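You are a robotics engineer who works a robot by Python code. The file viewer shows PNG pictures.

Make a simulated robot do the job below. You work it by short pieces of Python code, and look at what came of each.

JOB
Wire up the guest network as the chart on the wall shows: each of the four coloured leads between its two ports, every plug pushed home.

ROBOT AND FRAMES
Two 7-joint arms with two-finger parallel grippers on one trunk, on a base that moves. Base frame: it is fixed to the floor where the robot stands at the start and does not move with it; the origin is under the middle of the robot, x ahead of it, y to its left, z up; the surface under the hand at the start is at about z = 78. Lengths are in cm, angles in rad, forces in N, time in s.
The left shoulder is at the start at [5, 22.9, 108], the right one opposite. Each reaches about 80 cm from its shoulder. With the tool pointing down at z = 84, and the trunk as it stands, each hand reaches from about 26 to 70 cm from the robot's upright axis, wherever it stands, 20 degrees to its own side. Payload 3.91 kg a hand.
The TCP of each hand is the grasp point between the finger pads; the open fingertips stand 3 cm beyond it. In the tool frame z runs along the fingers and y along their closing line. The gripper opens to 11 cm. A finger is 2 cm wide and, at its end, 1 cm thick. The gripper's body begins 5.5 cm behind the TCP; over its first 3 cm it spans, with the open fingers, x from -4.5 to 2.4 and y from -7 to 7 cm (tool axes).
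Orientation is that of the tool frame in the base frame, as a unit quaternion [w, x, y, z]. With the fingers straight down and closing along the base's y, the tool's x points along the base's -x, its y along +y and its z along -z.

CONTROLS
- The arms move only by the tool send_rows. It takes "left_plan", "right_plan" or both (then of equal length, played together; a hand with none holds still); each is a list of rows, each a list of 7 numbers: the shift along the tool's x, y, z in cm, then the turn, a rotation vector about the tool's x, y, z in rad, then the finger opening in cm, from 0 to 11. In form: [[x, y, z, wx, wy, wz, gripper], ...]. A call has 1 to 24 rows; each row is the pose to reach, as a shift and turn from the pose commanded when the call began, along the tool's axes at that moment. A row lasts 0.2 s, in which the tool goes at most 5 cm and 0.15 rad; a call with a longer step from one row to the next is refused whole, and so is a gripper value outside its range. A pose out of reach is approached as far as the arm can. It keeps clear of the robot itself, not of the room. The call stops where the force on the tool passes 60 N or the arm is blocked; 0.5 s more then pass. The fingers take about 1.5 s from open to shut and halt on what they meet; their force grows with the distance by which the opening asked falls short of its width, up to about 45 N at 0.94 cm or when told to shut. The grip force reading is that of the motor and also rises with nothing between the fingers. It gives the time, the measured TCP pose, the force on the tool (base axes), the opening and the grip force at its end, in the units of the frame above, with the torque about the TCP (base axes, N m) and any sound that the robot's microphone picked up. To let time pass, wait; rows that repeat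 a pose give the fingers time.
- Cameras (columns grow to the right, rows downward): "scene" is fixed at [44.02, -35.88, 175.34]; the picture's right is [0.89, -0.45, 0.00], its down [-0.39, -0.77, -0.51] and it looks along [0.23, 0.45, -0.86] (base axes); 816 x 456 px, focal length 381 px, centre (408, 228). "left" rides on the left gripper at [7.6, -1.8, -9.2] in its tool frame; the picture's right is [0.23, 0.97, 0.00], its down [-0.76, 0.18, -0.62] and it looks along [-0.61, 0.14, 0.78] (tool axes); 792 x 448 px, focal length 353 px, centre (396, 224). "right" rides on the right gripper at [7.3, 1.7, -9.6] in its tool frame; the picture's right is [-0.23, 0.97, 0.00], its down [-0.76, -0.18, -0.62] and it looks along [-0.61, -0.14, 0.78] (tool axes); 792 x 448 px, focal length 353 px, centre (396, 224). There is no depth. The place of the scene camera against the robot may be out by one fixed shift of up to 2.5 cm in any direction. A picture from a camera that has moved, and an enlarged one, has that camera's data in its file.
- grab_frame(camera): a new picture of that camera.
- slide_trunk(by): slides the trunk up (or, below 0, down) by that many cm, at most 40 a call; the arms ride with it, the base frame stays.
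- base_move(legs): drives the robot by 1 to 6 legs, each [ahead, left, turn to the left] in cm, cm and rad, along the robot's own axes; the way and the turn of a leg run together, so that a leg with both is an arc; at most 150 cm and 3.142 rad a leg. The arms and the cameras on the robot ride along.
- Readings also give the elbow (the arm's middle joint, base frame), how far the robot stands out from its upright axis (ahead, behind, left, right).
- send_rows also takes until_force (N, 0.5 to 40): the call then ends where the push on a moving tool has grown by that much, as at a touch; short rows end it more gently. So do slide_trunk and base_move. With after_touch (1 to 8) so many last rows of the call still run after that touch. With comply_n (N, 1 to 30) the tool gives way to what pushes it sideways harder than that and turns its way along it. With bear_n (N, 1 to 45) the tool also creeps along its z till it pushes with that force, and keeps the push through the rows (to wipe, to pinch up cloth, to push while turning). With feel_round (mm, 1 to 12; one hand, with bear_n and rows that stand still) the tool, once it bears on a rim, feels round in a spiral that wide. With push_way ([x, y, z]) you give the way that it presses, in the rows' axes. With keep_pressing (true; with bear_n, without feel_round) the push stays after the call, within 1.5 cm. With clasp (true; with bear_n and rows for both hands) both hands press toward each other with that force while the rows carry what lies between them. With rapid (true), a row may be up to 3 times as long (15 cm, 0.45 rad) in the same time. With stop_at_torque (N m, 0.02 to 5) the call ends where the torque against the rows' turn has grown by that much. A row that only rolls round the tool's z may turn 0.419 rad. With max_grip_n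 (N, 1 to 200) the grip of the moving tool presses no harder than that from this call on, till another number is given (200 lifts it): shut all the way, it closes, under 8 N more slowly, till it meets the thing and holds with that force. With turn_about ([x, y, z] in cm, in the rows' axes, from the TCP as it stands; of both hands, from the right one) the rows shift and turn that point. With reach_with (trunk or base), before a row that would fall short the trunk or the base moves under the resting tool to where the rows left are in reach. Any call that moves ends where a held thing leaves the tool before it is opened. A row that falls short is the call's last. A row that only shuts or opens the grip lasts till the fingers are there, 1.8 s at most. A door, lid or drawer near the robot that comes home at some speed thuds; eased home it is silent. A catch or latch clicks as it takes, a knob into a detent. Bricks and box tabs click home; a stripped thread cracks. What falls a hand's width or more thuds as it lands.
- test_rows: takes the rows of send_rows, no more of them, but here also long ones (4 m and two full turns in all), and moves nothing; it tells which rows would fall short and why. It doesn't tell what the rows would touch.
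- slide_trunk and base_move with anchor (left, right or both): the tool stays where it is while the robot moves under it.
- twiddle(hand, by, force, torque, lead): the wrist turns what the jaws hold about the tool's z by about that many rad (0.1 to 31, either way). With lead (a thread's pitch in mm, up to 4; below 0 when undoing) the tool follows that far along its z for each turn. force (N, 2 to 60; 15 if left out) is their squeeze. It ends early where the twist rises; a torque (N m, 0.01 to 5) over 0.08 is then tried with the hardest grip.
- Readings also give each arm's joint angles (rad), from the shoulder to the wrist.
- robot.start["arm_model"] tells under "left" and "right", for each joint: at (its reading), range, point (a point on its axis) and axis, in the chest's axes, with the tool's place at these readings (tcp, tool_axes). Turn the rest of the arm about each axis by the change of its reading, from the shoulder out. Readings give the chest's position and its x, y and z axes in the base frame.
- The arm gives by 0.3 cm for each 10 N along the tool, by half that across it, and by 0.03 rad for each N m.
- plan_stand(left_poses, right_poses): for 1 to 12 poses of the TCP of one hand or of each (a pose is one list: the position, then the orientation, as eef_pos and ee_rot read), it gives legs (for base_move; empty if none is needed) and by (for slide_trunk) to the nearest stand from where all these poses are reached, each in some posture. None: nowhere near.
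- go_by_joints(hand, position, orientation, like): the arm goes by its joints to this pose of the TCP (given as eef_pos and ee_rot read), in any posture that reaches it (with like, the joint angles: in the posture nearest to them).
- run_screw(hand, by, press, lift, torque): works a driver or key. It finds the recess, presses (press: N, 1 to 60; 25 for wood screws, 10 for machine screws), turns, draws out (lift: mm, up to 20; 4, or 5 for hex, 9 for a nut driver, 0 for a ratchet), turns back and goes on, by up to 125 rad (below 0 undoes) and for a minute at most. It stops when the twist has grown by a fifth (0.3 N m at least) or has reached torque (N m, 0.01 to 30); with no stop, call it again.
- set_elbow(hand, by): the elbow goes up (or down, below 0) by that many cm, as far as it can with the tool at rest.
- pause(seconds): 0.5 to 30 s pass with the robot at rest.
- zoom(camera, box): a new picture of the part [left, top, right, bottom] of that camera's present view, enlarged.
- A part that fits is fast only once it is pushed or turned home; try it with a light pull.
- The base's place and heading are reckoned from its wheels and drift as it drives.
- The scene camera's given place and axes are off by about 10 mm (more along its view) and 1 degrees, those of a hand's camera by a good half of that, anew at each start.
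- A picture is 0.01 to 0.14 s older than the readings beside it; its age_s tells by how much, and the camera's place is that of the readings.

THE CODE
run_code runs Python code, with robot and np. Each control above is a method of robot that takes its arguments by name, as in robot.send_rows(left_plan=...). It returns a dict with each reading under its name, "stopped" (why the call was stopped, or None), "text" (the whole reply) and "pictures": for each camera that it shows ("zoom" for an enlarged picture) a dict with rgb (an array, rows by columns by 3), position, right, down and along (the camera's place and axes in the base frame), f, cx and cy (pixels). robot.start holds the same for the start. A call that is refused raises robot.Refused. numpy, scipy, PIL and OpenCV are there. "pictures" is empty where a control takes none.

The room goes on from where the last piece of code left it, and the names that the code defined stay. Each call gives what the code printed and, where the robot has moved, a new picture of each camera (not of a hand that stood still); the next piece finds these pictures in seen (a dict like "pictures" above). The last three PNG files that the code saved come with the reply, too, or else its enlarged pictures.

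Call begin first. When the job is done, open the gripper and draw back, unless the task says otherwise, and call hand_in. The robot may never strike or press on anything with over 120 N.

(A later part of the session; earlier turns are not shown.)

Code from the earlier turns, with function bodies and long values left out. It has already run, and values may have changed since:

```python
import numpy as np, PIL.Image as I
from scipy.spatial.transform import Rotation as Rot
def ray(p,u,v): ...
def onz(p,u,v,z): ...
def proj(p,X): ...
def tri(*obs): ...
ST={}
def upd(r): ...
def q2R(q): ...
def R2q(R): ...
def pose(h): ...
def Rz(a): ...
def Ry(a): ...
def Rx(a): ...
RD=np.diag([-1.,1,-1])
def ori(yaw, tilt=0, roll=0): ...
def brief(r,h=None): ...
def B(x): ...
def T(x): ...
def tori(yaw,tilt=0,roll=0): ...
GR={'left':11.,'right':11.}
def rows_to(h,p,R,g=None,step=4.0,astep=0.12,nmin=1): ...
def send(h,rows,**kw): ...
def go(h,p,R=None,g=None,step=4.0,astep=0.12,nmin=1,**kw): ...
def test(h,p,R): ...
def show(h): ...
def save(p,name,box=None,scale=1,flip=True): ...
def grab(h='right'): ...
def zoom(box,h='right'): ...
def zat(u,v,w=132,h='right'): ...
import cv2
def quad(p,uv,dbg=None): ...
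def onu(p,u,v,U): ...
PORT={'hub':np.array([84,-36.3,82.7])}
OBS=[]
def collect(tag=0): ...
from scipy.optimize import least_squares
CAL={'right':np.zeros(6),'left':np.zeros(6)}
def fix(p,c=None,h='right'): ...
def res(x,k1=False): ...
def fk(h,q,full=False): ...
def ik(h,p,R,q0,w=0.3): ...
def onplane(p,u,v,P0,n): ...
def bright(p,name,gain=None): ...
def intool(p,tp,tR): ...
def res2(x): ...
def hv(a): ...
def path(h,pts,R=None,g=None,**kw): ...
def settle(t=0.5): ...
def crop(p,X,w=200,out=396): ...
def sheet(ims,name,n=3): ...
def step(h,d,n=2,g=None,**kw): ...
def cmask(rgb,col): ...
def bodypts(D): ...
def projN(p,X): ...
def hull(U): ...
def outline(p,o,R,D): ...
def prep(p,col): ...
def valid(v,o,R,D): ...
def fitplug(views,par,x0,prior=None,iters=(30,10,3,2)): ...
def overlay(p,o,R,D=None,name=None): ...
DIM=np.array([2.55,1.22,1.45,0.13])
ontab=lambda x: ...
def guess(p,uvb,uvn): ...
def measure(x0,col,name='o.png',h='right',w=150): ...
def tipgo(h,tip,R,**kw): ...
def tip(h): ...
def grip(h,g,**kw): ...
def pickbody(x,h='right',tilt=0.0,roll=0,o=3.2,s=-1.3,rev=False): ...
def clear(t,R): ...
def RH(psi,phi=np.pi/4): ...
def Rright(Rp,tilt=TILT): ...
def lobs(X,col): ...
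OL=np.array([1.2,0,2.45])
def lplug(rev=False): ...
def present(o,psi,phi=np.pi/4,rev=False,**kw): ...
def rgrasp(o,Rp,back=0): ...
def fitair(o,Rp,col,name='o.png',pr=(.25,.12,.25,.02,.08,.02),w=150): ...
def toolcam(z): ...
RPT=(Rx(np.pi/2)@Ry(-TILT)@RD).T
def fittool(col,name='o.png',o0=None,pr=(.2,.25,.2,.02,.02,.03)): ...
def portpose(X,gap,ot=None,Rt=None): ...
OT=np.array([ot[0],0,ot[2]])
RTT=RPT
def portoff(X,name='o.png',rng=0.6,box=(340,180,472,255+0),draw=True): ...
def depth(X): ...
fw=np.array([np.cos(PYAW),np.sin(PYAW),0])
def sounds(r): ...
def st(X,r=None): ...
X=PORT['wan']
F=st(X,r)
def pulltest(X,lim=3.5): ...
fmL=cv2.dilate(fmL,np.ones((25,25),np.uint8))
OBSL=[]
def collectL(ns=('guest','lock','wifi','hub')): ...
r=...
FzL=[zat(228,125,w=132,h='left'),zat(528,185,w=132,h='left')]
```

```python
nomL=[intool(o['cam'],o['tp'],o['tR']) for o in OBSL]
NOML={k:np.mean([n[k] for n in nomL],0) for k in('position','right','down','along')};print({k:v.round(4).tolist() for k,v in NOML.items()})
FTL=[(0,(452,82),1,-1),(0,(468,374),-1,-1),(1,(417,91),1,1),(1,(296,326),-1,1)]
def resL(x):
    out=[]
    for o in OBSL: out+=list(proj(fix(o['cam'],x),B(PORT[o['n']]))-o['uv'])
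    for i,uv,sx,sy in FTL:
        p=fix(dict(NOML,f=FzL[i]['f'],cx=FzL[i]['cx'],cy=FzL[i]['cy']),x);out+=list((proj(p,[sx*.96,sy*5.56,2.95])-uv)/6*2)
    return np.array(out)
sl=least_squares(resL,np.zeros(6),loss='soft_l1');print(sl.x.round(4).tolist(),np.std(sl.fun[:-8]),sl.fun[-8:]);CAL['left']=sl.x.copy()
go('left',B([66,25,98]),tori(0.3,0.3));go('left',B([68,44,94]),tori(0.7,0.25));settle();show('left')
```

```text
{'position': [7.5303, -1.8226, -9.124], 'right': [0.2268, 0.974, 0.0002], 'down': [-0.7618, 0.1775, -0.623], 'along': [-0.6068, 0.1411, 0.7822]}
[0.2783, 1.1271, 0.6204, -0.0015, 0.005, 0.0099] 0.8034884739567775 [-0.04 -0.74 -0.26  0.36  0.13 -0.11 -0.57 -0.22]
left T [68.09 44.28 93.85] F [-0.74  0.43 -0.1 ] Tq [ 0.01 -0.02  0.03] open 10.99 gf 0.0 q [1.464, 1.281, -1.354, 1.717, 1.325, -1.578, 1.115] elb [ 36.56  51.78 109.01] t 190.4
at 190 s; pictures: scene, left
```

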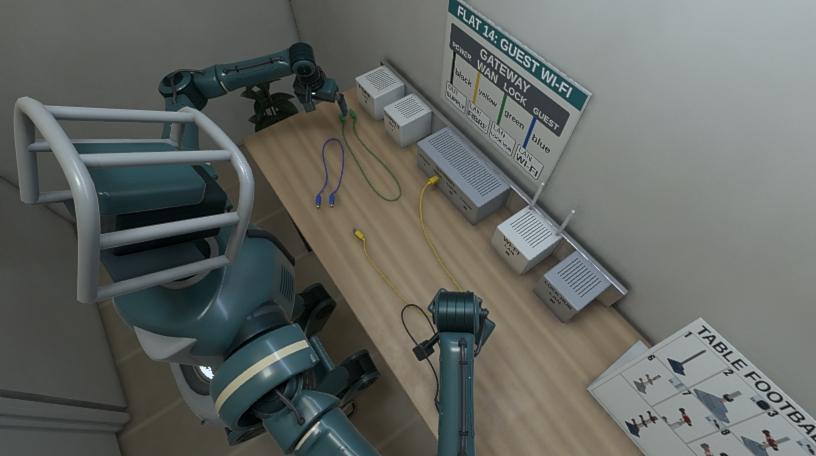

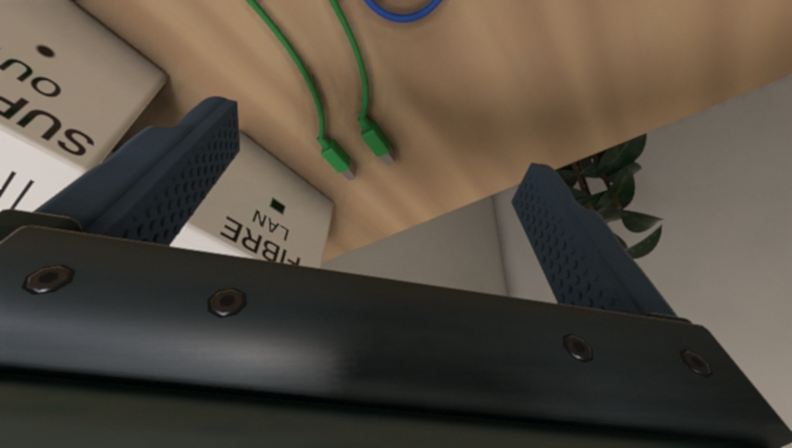

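```python
p=fix(grab('left'),h='left')
G1=measure(guess(p,(362,116),(390,161)),'g','o1.png',h='left',w=132);G2=measure(guess(p,(322,136),(351,176)),'g','o2.png',h='left',w=132)
print('fibre corners',T(onz(p,333,203,78)),'supply',T(onz(p,167,76,78)),'ports',onu(p,278,205,84.8),onu(p,45,51,84.6))
print('table left end',T(onz(p,500,196,78)),T(onz(p,780,80,78)))
```

```text
plug [75.968, 52.251, 1.437] 1.25 [105]
plug [79.957, 51.705, 1.433] 0.98 [105]
fibre corners [85.21 55.2  78.  ] supply [85.  38.1 78. ] ports [84.8  49.3  82.59] [84.6  33.19 82.7 ]
table left end [70.8 63.8 78. ] [50.48 63.44 78.  ]
at 190 s; pictures: o1.png, o2.png
```

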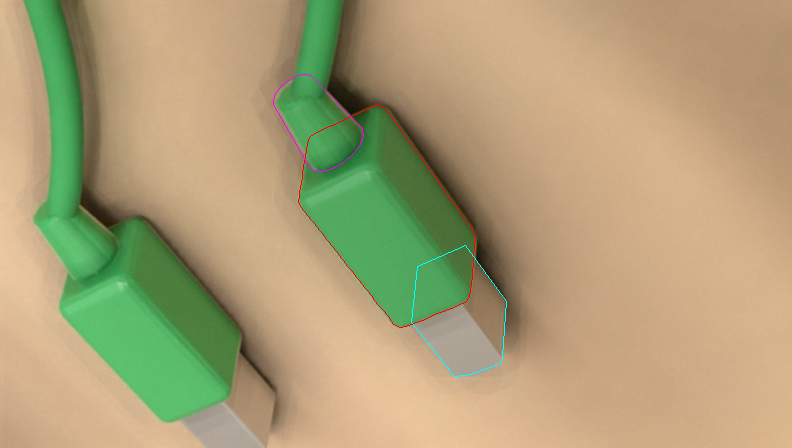

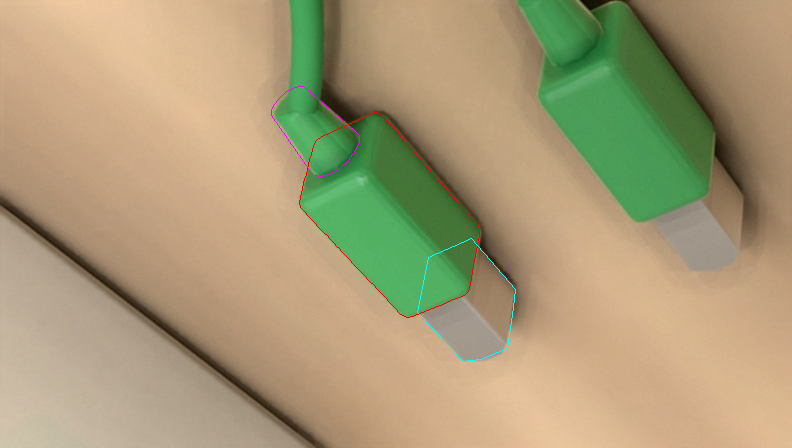

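```python
go('left',B([66,30,96]),tori(0.9,0.1))
r=upd(robot.base_move(legs=[[0,16,0]]));print(r['stopped'],ST['robot x, y, heading'],T([*ST['robot x, y, heading'][:2],0]))
def lpick_prepare(X,col,rev=False,hover=4.0):
    hd,sd=hv(X[2]);tL=np.r_[X[:2],78.25]+1.25*hd;RL=tori(X[2]-np.pi*rev if X[2]>0 else X[2]+np.pi*rev,0)
    tipgo('left',tL+[0,0,hover+3]+hd*(2 if rev else -1),RL,g=3.2);tipgo('left',tL+[0,0,hover]+hd*(2 if rev else -1),RL);settle()
    return measure(X,col,h='left',w=160)
G1=lpick_prepare(G1,'g');show('left')
```

```text
None [17.83, 19.23, 0.161] [20.78 16.    0.  ]
plug [76.01, 52.069, 1.43] 1.22 [107]
left T [76.13 52.48 85.4 ] F [0.62 0.1  0.3 ] Tq [-0.02 -0.04  0.01] open 3.22 gf 0.0 q [1.344, 0.862, -1.375, 1.227, 1.422, -1.545, 1.792] elb [ 47.31  60.99 105.56] t 196.9
at 197 s; pictures: scene, right, left, o.png
```

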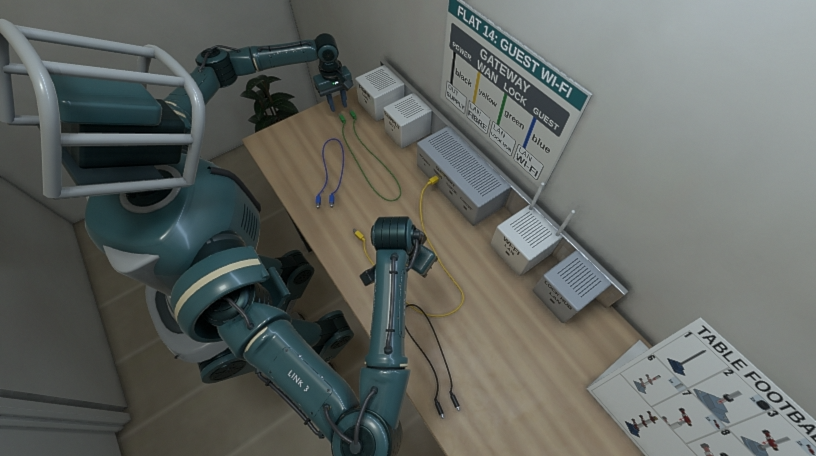

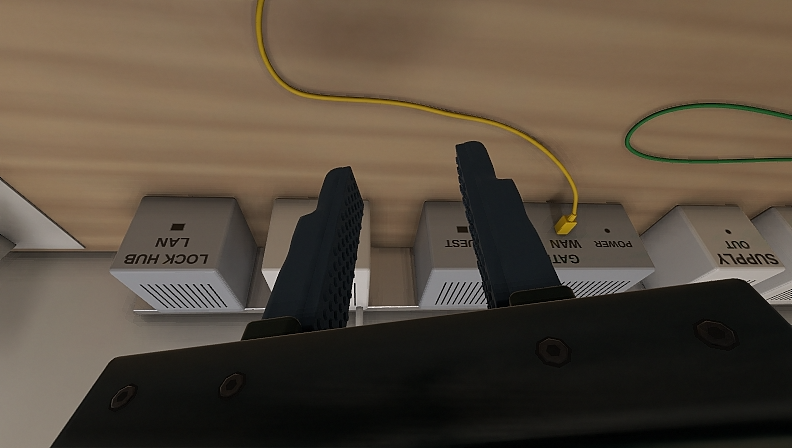

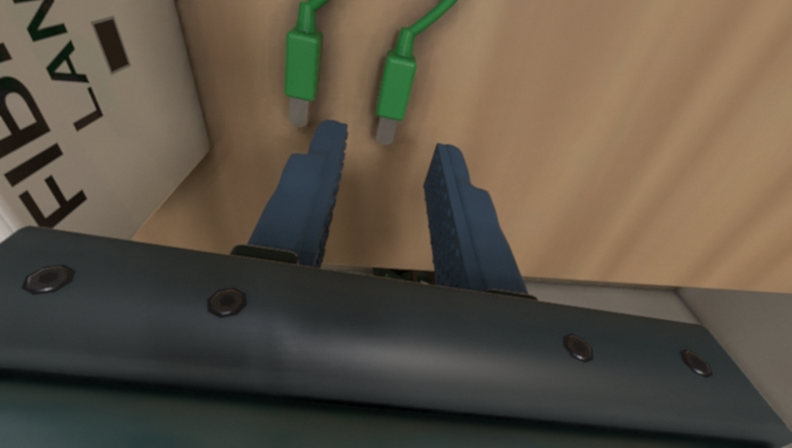

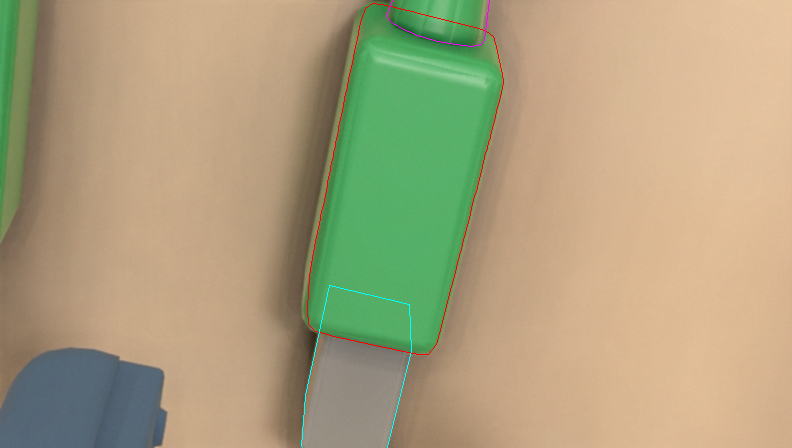

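```python
def toolcamL(z): return fix(dict(NOML,f=z['f'],cx=z['cx'],cy=z['cy'],rgb=z['rgb']),h='left')
def lfit(col,rev=False,name='ol.png',pr=(.3,.3,.12,.03,.03,.06)):
    o0=OL*[-1 if rev else 1,1,1];R0_=RD.T@Rz(np.pi*rev)
    z0=toolcamL(dict(f=352.8,cx=396,cy=224,rgb=None));z=toolcamL(zat(*proj(z0,o0-1.2*R0_[:,0]),w=240,h='left'))
    par=lambda x:(o0+x[:3],R0_@Rot.from_rotvec(x[3:]).as_matrix(),DIM)
    x,e,n=fitplug([prep(z,col)],par,np.zeros(6),prior=np.array(pr)/2,iters=(60,20,5,2));overlay(z,*par(x),name);print('in left tool',par(x)[0].round(2).tolist(),x[3:].round(3).tolist(),round(e,2),n)
    return par(x)[:2]
def lpick(X,col,rev=False):
    global OL
    OL=np.array([1.2,0,2.5])
    hd,sd=hv(X[2]);tL=np.r_[X[:2],78.25]+1.25*hd;RL=tori(X[2]-np.pi*rev,0)
    tipgo('left',tL+[0,0,1.9],RL,step=1.5);r=tipgo('left',tL,RL,step=.4,until_force=4);settle();print('tip',tip('left'),tL)
    if r['stopped']: return
    ol,Rl=lfit(col,rev,'ol1.png');d=ol-OL*[-1 if rev else 1,1,1]
    if np.hypot(d[0],d[1])>0.8: print('too far off');return
    if abs(d[0])>.06 or abs(d[1])>.12: send('left',[[float(d[0]),float(d[1]),0,0,0,0,GR['left']]]*2)
    grip('left',0);step('left',[0,0,3],3);settle()
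    ol,Rl=lfit(col,rev,'ol2.png',pr=(.3,.1,.12,.02,.05,.02));OL=np.array([abs(ol[0]),0,ol[2]]);show('left')
lpick(G1,'g')
```

```text
tip [76.25 53.46 78.05] [76.19 53.31 78.25]
in left tool [1.19, 0.1, 2.48] [0.005, 0.004, 0.004] 0.43 [108]
left open 0.65 gf 45.0
in left tool [1.2, 0.03, 2.5] [0.001, -0.003, -0.002] 0.43 [91]
left T [76.37 53.43 84.03] F [-0.1   0.02  0.9 ] Tq [ 0.02 -0.03 -0.01] open 0.65 gf 44.8 q [1.335, 0.862, -1.396, 1.19, 1.431, -1.508, 1.754] elb [ 47.52  61.19 105.34] t 201.9
at 202 s; pictures: scene, left, ol1.png, ol2.png
```

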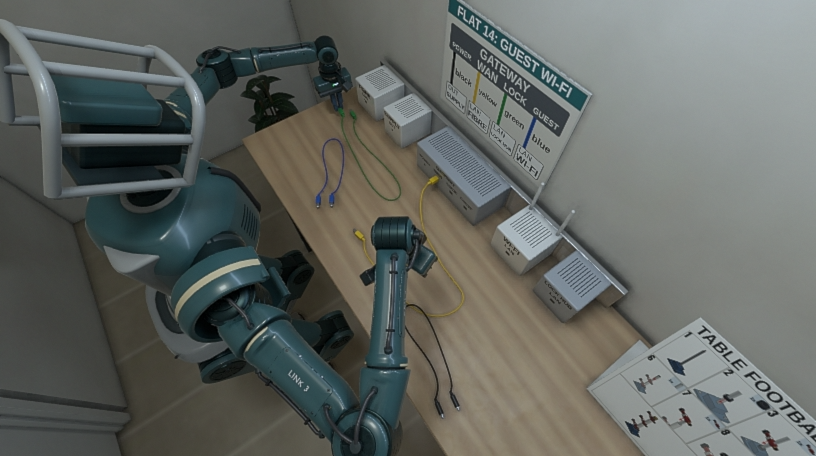

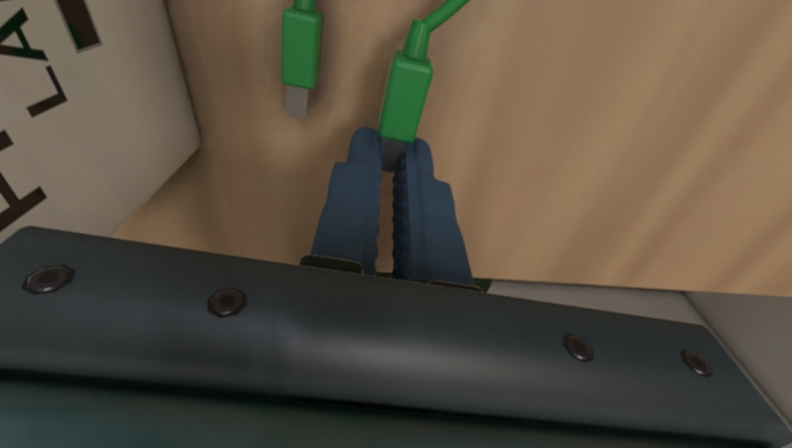

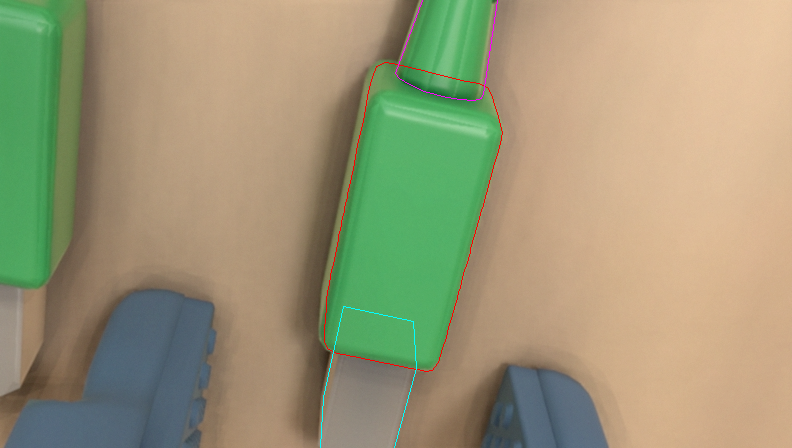

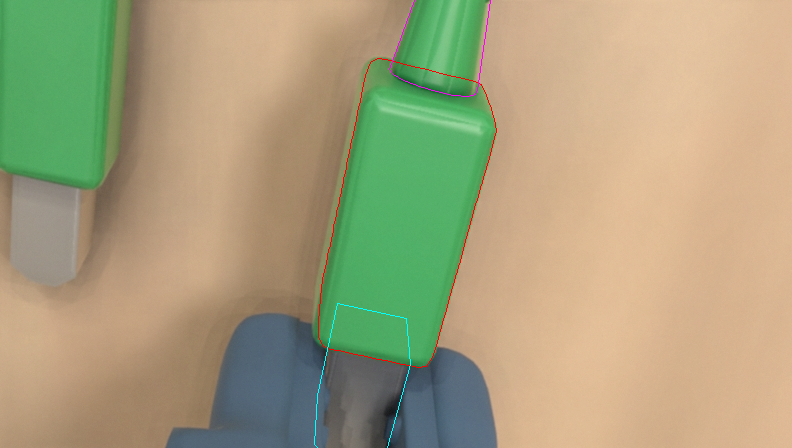

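```python
def reloc(poses,ns):
    n0=len(OBS);keep=dict(PORT)
    for u,v,z,yaw,tilt in poses:
        go('right',B([u,v,z]),tori(yaw,tilt),g=11);settle()
        for k in list(PORT):
            if k not in ns: del PORT[k]
        collect(1);PORT.update(keep)
    ob=OBS[n0:];del OBS[n0:]
    c=np.mean([keep[o['n']] for o in ob],0)
    tf=lambda X,x:c+Rz(x[2])@(X-c)+[x[0],x[1],0]
    f=lambda x:np.r_[np.concatenate([proj(fix(o['cam']),B(tf(keep[o['n']],x)))-o['uv'] for o in ob]),x[2]/0.006]
    r_=least_squares(f,np.zeros(3),loss='soft_l1');print('shift',r_.x.round(3).tolist(),'rms',np.std(r_.fun).round(2),len(ob))
    for k in keep: PORT[k]=tf(keep[k],r_.x)
    return r_.x
x=reloc([(72,-3,89,0.1,0.5),(72,-12,89,0.0,0.5),(73,-6,90,0.5,0.4)],('guest','lock','wifi','hub'))
go('right',B([62,0,96]),tori(0.4,0.4,0.4),g=3.6)
tipgo('left',[73,50,90],tori(1.2,0),step=2.5);tipgo('left',[70,36,93],tori(0.8,0,-0.3),step=2.5)
present([67,19,89],0.4,step=2.5,astep=.1);settle();show('left')
```

```text
[('wifi', array([ 1.8, -1.3])), ('guest', array([6. , 0.3])), ('lock', array([8. , 1.2]))]
OFF by 0.53 0.002 []
[('hub', array([ 1.2, -3.5])), ('wifi', array([ 3.2, -1.8]))]
[('wifi', array([-1. , -4.2])), ('guest', array([ 3.5, -1.2])), ('lock', array([ 4.3, -0.2]))]
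shift [-0.16, -0.113, -0.001] rms 1.08 8
left T [67.23 21.26 90.84] F [-0.49  0.08 -0.2 ] Tq [-0.01 -0.01 -0.01] open 0.65 gf 45.0 q [1.147, 0.798, -1.255, 1.976, 1.347, -0.899, 1.506] elb [ 47.29  59.44 101.46] t 214.5
at 215 s; pictures: scene, right, left, 424_zoom.png, 425_zoom.png, 426_zoom.png
```

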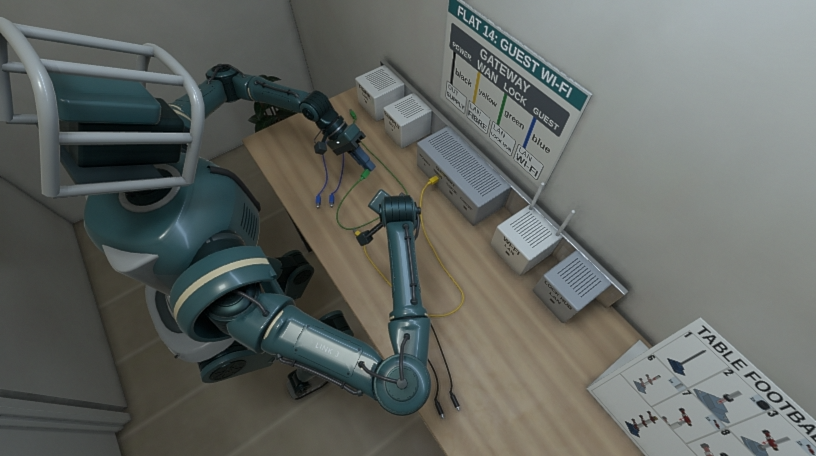

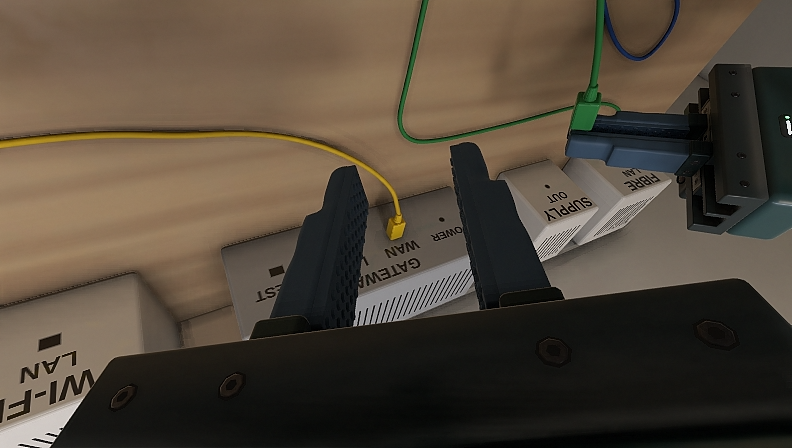

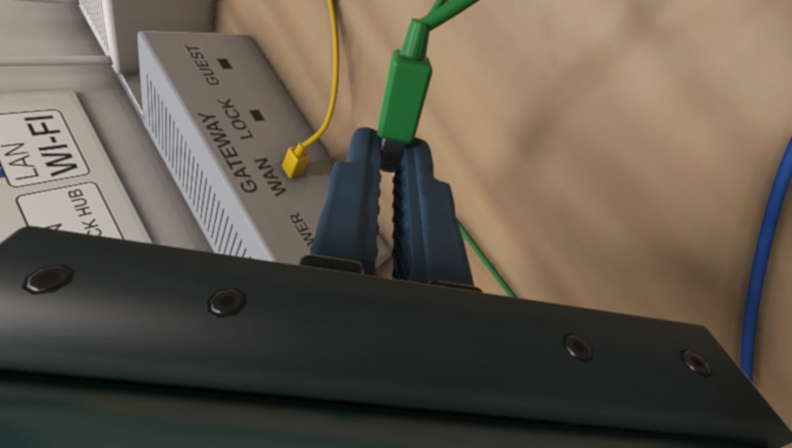

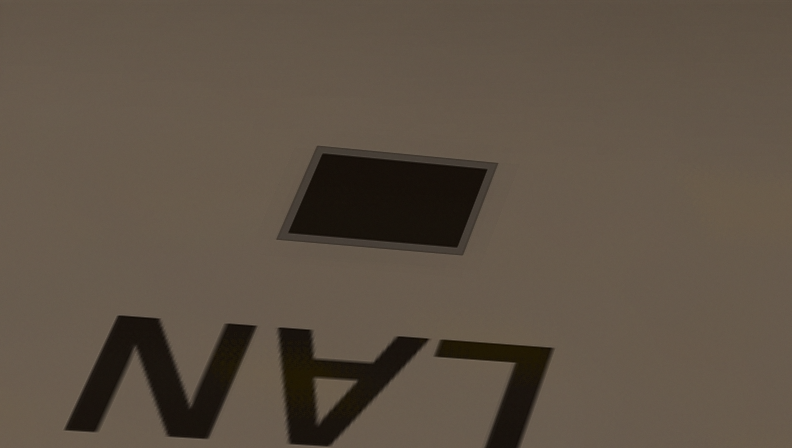

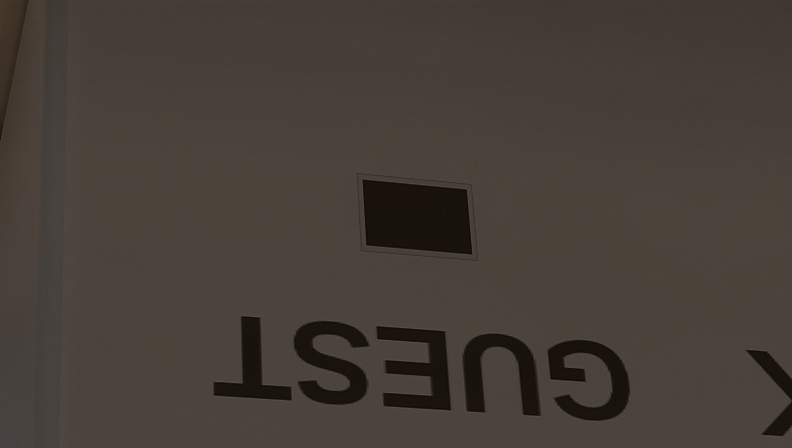

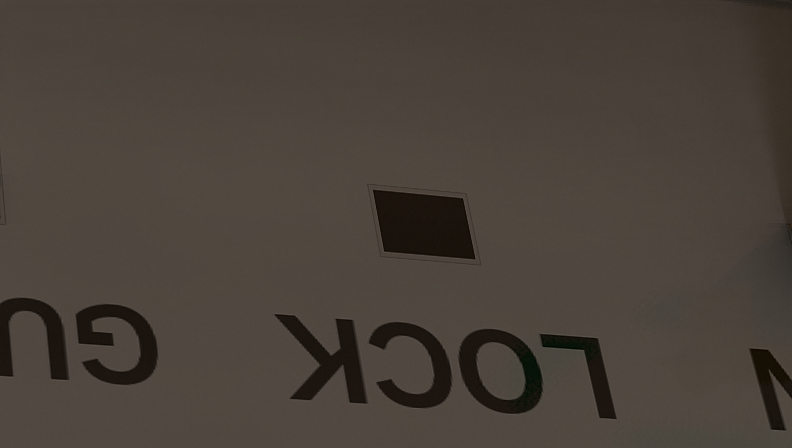

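```python
def approach(col,rev=False):
    o,Rp=lplug(rev)
    P,RR=rgrasp(o,Rp,7);go('right',P,RR,g=3.6,step=3);P,RR=rgrasp(o,Rp,4);go('right',P,RR,step=1.5);settle()
    o,Rp=lplug(rev);o1,_=fitair(o,Rp,col,'o1.png')
    if np.linalg.norm(o1-o)>0.6: print('fit far off');return False
    P,RR=rgrasp(o1,Rp,1.8);go('right',P,RR,step=1.2);settle()
    o2,_=fitair(o,Rp,col,'o2.png');om=(o1+o2)/2
    if np.linalg.norm(o2-o1)>0.5: print('fits disagree');return False
    P,RR=rgrasp(om-0.1*Rp[:,0],Rp,0);r=go('right',P,RR,step=.5,until_force=4);settle()
    if r['stopped']: return False
    ot,Rt=fittool(col,'o3.png',pr=(.25,.25,.25,.03,.04,.03));return ot
ot=approach('g');show('right')
```

```text
air [-0.07, -0.149, 0.141, 0.016, -0.012, 0.001] 0.78 [72]
air [0.089, 0.147, 0.08, -0.021, -0.003, -0.003] 1.47 [70]
in tool [-1.422, -0.05, 2.847] [-0.01, -0.009, -0.007] 1.41 [70]
right T [65.44 17.07 90.61] F [-0.33 -0.76 -1.  ] Tq [-0.02 -0.02 -0.02] open 3.53 gf 0.1 q [1.234, 0.635, -1.391, 1.829, 1.637, -0.831, 0.784] elb [ 50.57 -23.56 102.49] t 220.5
at 221 s; pictures: scene, right, o1.png, o2.png, o3.png
```

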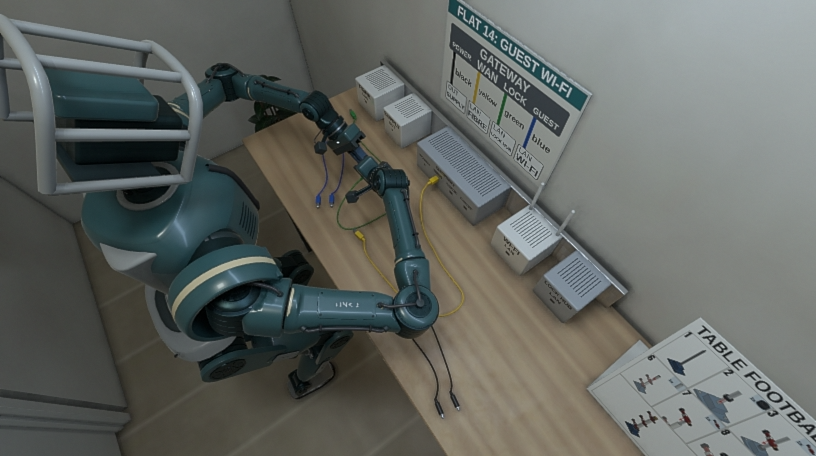

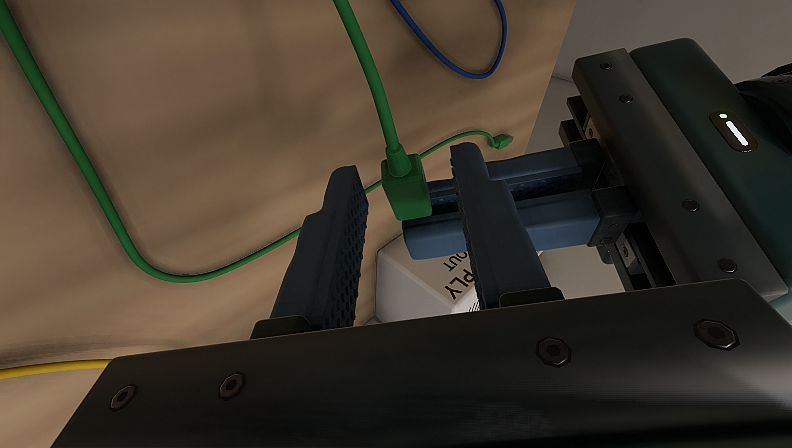

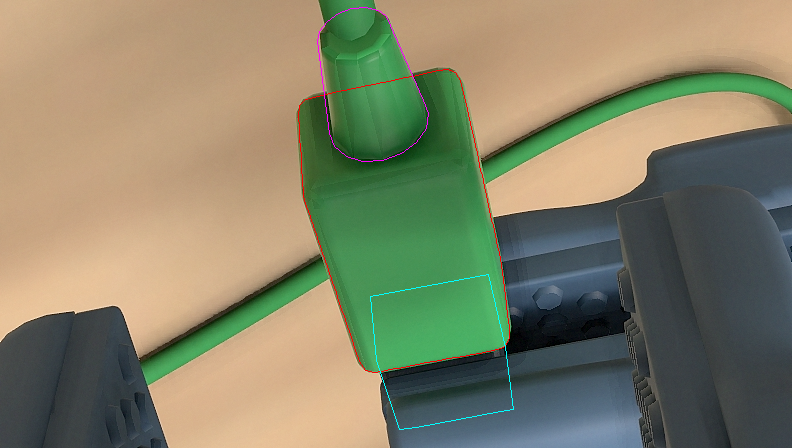

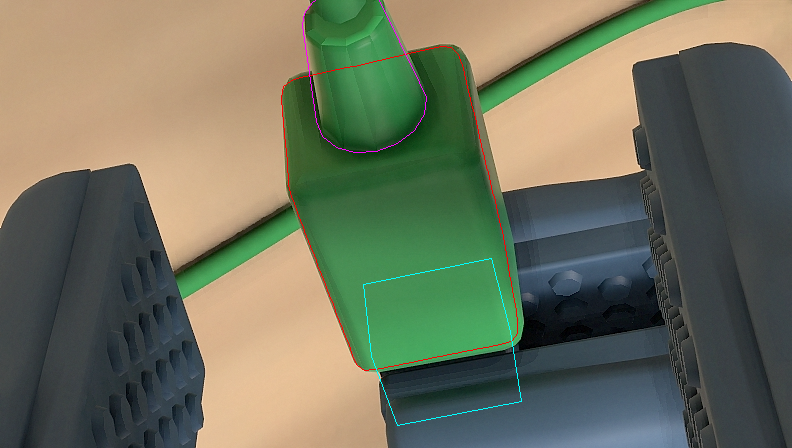

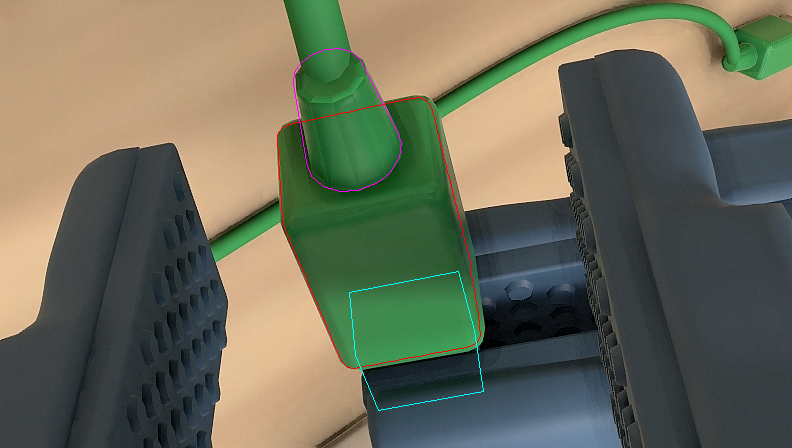

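```python
def cmask(rgb,col):
    a=cv2.GaussianBlur(rgb,(0,0),1.0).astype(float)+1;r,g,b=a[...,0],a[...,1],a[...,2]
    if col=='y': m=(b/g<0.5)&(r>35)
    if col=='g': m=(g/r>1.0)&(g/b>1.15)
    if col=='b': m=(b/g>1.5)&(b/r>1.6)
    occ=(b>=r*0.95)&(~m)&(a.max(2)<85)
    occ=cv2.morphologyEx(occ.astype(np.uint8),cv2.MORPH_OPEN,np.ones((9,9),np.uint8))
    m=cv2.morphologyEx(m.astype(np.uint8),cv2.MORPH_CLOSE,np.ones((5,5),np.uint8))
    return m>0,cv2.dilate(occ,np.ones((13,13),np.uint8))>0
def takeover(col,rev=False):
    global OT,RTT
    ot,Rt=fittool(col,'o1.png',pr=(.25,.25,.25,.03,.04,.03));d=ot-[-1.58,0,2.6]
    if np.linalg.norm(d)>0.7: print('far off');return
    send('right',[[float(d[0]),float(d[1]),float(d[2]),0,0,0,3.6]]*2,until_force=4);settle()
    ot0,Rt=fittool(col,'o1.png',pr=(.25,.25,.25,.03,.04,.03))
    grip('right',0);settle();show('right')
    if not 1.25<ST['right_opening']<1.5: print('odd width');return
    sx=1 if rev else -1
    grip('left',3.0);send('left',[[.3*sx,0,-1.5,0,0,0,3],[.6*sx,0,-3,0,0,0,3],[sx,0,-6,0,0,0,3],[sx,0,-9,0,0,0,3]])
    ot,Rt=fittool(col,'o2.png',o0=np.array([ot0[0],0,ot0[2]]),pr=(.1,.1,.1,.02,.02,.02));OT=np.array([ot[0],0,ot[2]]);RTT=RPT
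    if not rev: I.fromarray(zat(392,45,w=132,h='left')['rgb']).save('o3.png')
takeover('g')
```

```text
in tool [-1.259, -0.006, 2.589] [0.0, -0.009, 0.001] 0.84 [67]
in tool [-1.625, -0.024, 2.611] [-0.006, -0.006, 0.002] 1.17 [69]
right open 1.39 gf 45.8
right T [65.07 16.93 90.53] F [-0.1   0.62  0.  ] Tq [ 0.01 -0.01  0.05] open 1.39 gf 44.8 q [1.232, 0.641, -1.393, 1.843, 1.628, -0.827, 0.794] elb [ 50.46 -24.07 102.33] t 222.9
left open 2.97 gf 0.1
in tool [-1.621, -0.002, 2.566] [-0.002, -0.008, -0.015] 0.94 [24]
at 225 s; pictures: scene, right, left, o1.png, o2.png, o3.png
```

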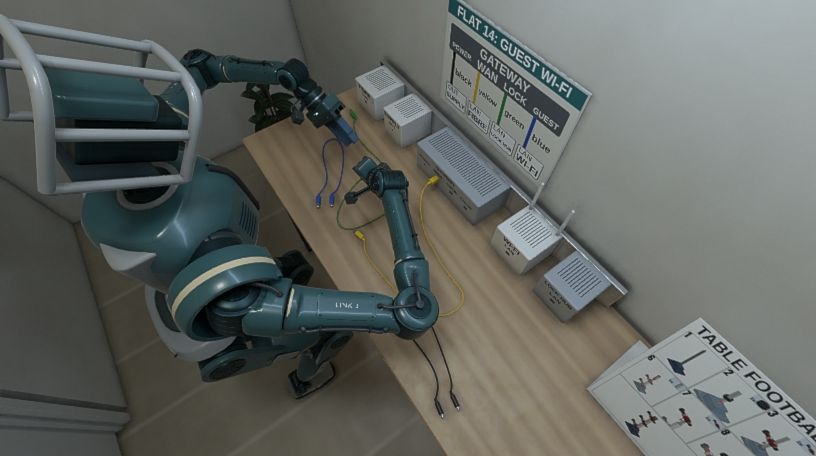

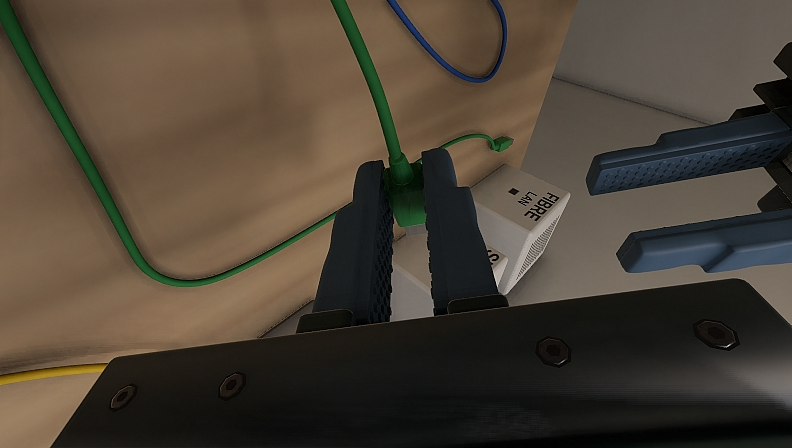

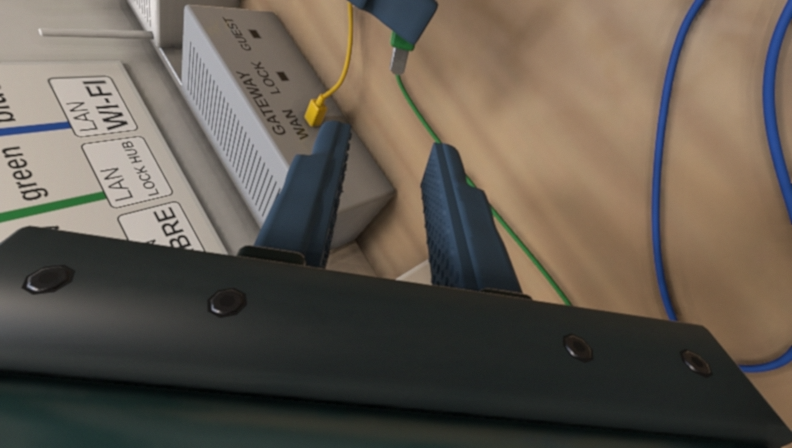

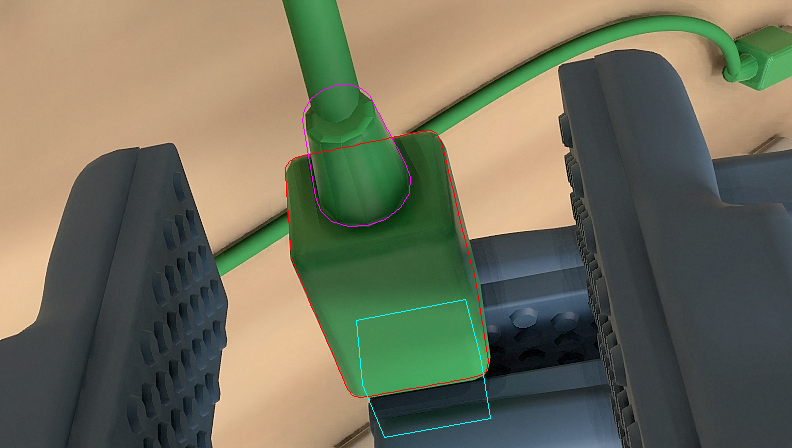

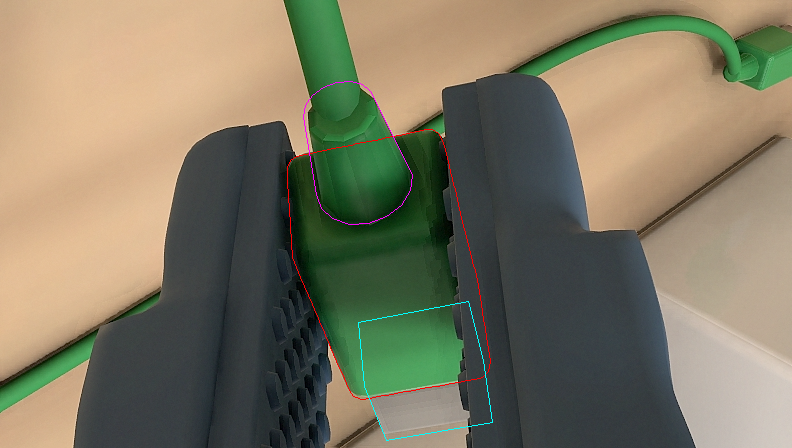

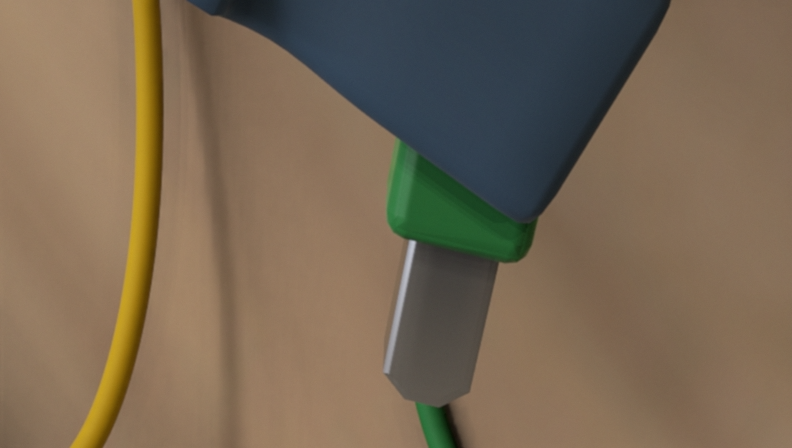

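```python
def lineup(X,via=None):
    P,R=portpose(X,2.5)
    go('right',P+B([-4,0,5]),R,step=2.5,astep=.1);go('right',P,R,step=1.5);settle()
    gap,a,b=portoff(X,'o1.png')
    if max(abs(a),abs(b))>.55: print('large offset');return
    step('right',fw*(gap-1.3)+[0,a,b],3);settle()
    gap,a,b=portoff(X,'o2.png');show('right');return gap,a,b
go('left',B([68,30,94]),tori(-0.3,0.5),g=8)
g_=lineup(PORT['lock'])
go('left',B([71,21,89]),tori(-0.95,0.65),g=8)
pl=fix(grab('left'),h='left');I.fromarray(zat(*proj(pl,B(PORT['lock']-[1,0,0])),w=132,h='left')['rgb']).rotate(180).save('o3.png')
```

```text
gap 2.50 port left -0.09 up -0.05 score 120 | by pose: left -0.21 up 0.03 | ang [-0.006, 0.001, 0.006]
gap 1.40 port left -0.04 up 0.04 score 120 | by pose: left -0.03 up 0.08 | ang [-0.006, 0.001, 0.006]
right T [78.76  3.11 84.63] F [ 0.43 -0.48 -0.3 ] Tq [-0.01 -0.03 -0.04] open 1.39 gf 44.9 q [1.464, 0.496, -1.674, 1.45, 1.19, -1.216, 1.059] elb [ 53.73 -19.81 107.79] t 232.7
at 234 s; pictures: scene, right, left, o1.png, o2.png, o3.png
```

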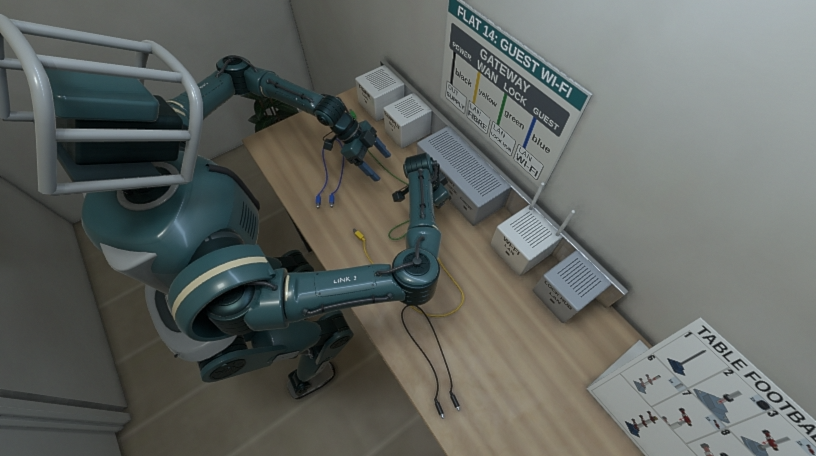

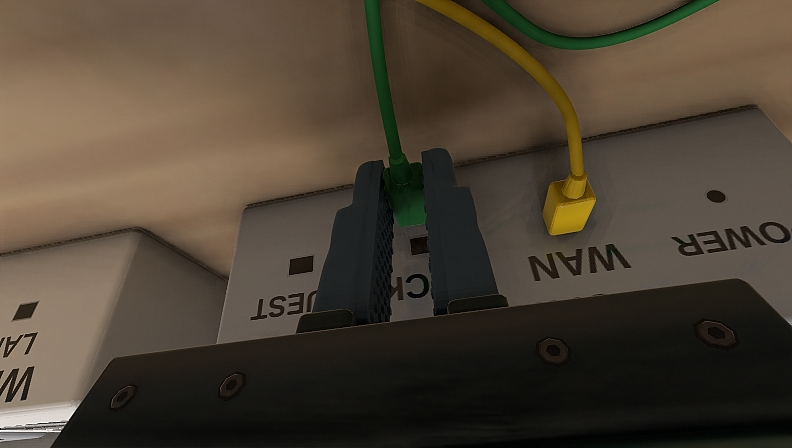

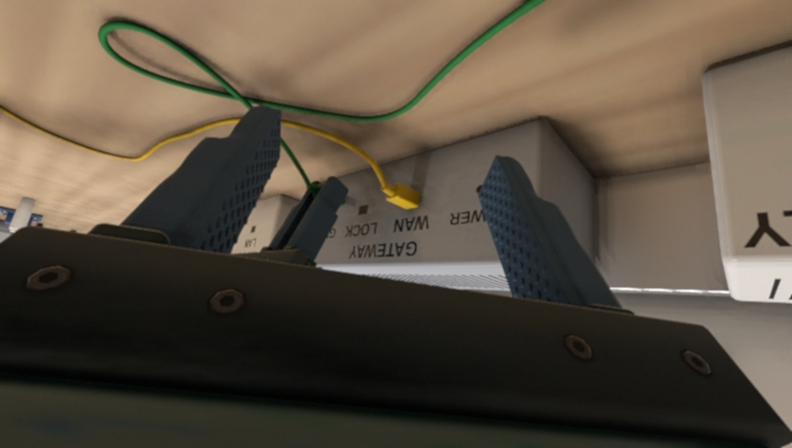

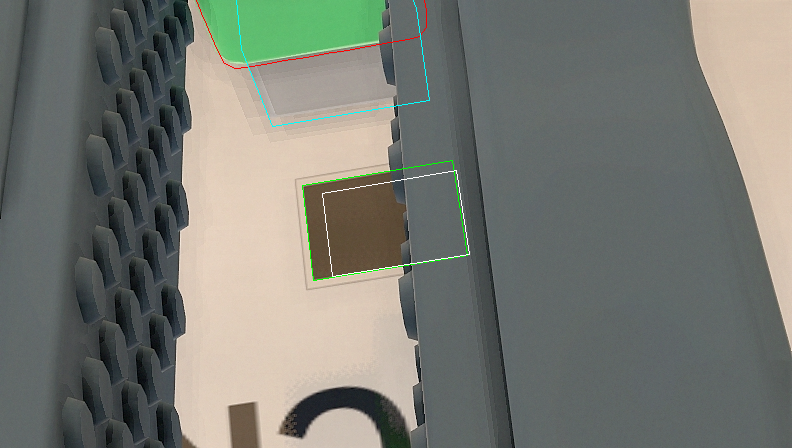

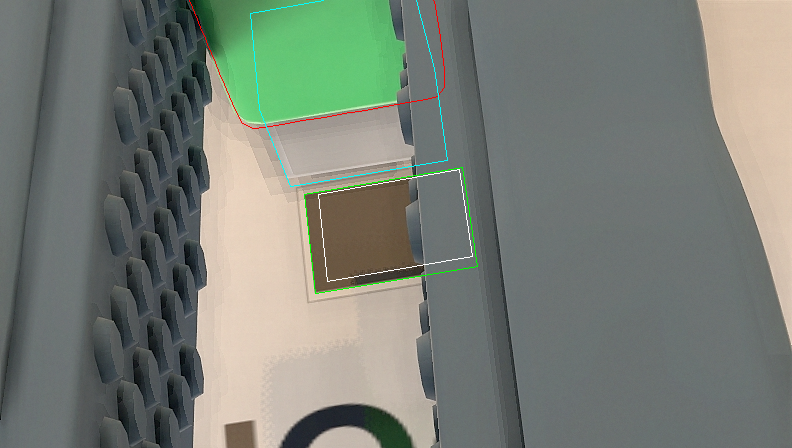

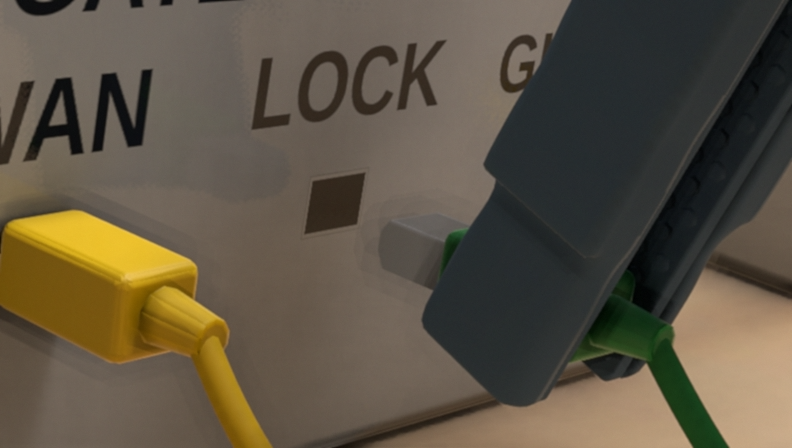

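```python
def insert(X,g_):
    gap,a,b=g_
    r=step('right',fw*(gap-0.35)+[0,a,b],5,until_force=4);F=st(X,r)
    if r['stopped']: return False
    r=step('right',fw*1.0,10,until_force=7);F=st(X,r)
    if depth(X)[0]<0.4: print('did not enter');return False
    snap=sounds(r)
    r=step('right',fw*1.15,11,until_force=16);F=st(X,r);snap+=sounds(r)
    if F[0]>-11: r=step('right',fw*0.3,3,until_force=14+float(F[0])+4);F=st(X,r);snap+=sounds(r)
    print('snap',snap);return bool(snap)
def release(g=3.2):
    r=grip('right',g);print(sounds(r))
    r=send('right',[[0.1,0,-1,0,0,0,g],[0.2,0,-3,0,0,0,g],[0.5,0,-6,0,0,0,g]]);print(sounds(r));settle()
def sideview(X,name='o3.png'):
    pl=fix(grab('left'),h='left');I.fromarray(zat(*proj(pl,B(X-[1,0,0])),w=132,h='left')['rgb']).rotate(180).save(name)
X=PORT['lock']
if insert(X,g_):
    pulltest(X);release()
sideview(X)
```

```text
depth [-0.26  0.03  0.05] F [-0.3  -0.56  0.8 ] []
depth [0.5  0.09 0.07] F [-5.13 -0.35  0.1 ] []
depth [ 1.37 -0.01  0.  ] F [-10.69  -0.23   0.3 ] ['heard: snap']
STOPPED: stopped in row 3 (right hand): the force on the tool changed by as much as was asked; the commanded pose now lies on the row's line, as far along as the tool got
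depth [ 1.37 -0.   -0.01] F [-5.05 -0.47 -0.4 ] []
snap ['heard: snap']
depth [ 1.37  0.   -0.01] F [0.12 0.69 0.5 ] []
depth [ 1.37  0.01 -0.  ] F [4.36 1.8  0.1 ] []
depth [1.37 0.01 0.  ] F [-3.02  1.32 -0.1 ] []
right open 3.18 gf 0.0
[]
[]
at 249 s; pictures: scene, right, o3.png
```

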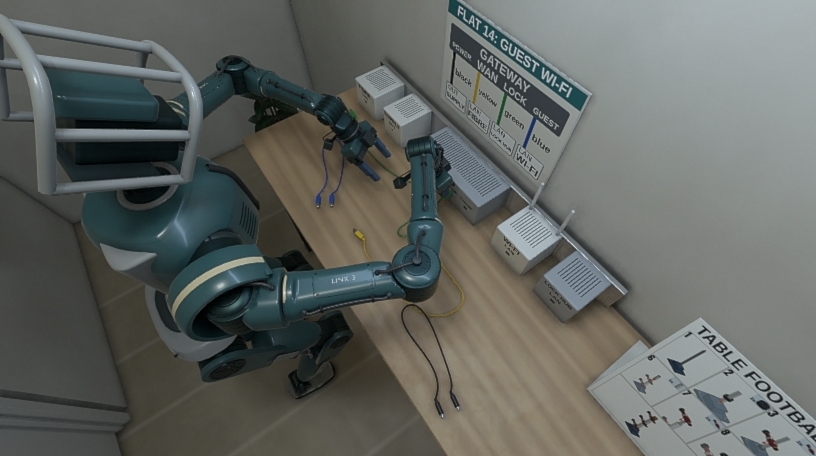

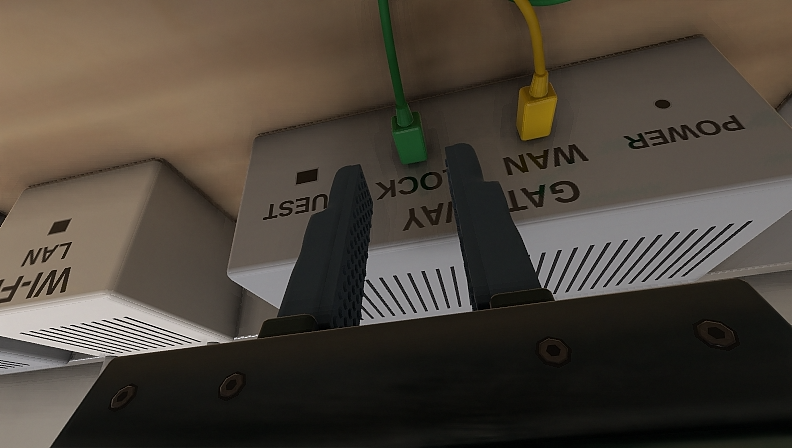

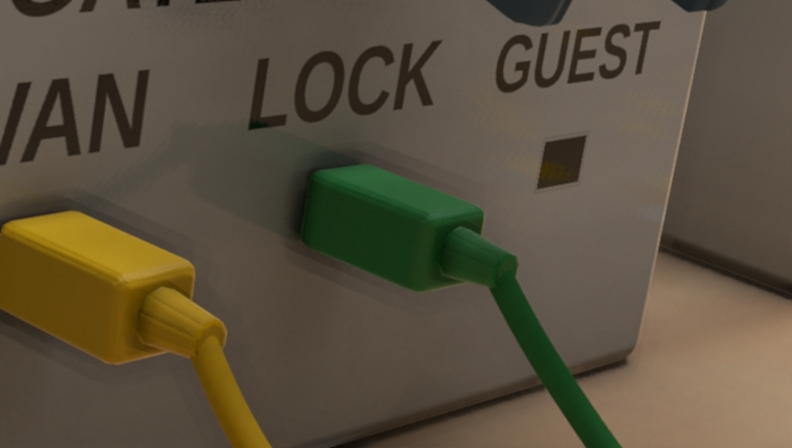

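```python
go('right',B([70,-4,96]),tori(0.1,0.35));go('right',B([58,-22,102]),tori(0.3,0.1),g=11)
go('left',B([70,30,96]),tori(0,0.4),g=8);go('left',B([72,46,92]),tori(1.0,0.1),g=8);settle()
robot.zoom(camera='scene',box=[290,90,560,340])
```

```text
at 257 s; pictures: scene, right, left, 494_zoom.png
```

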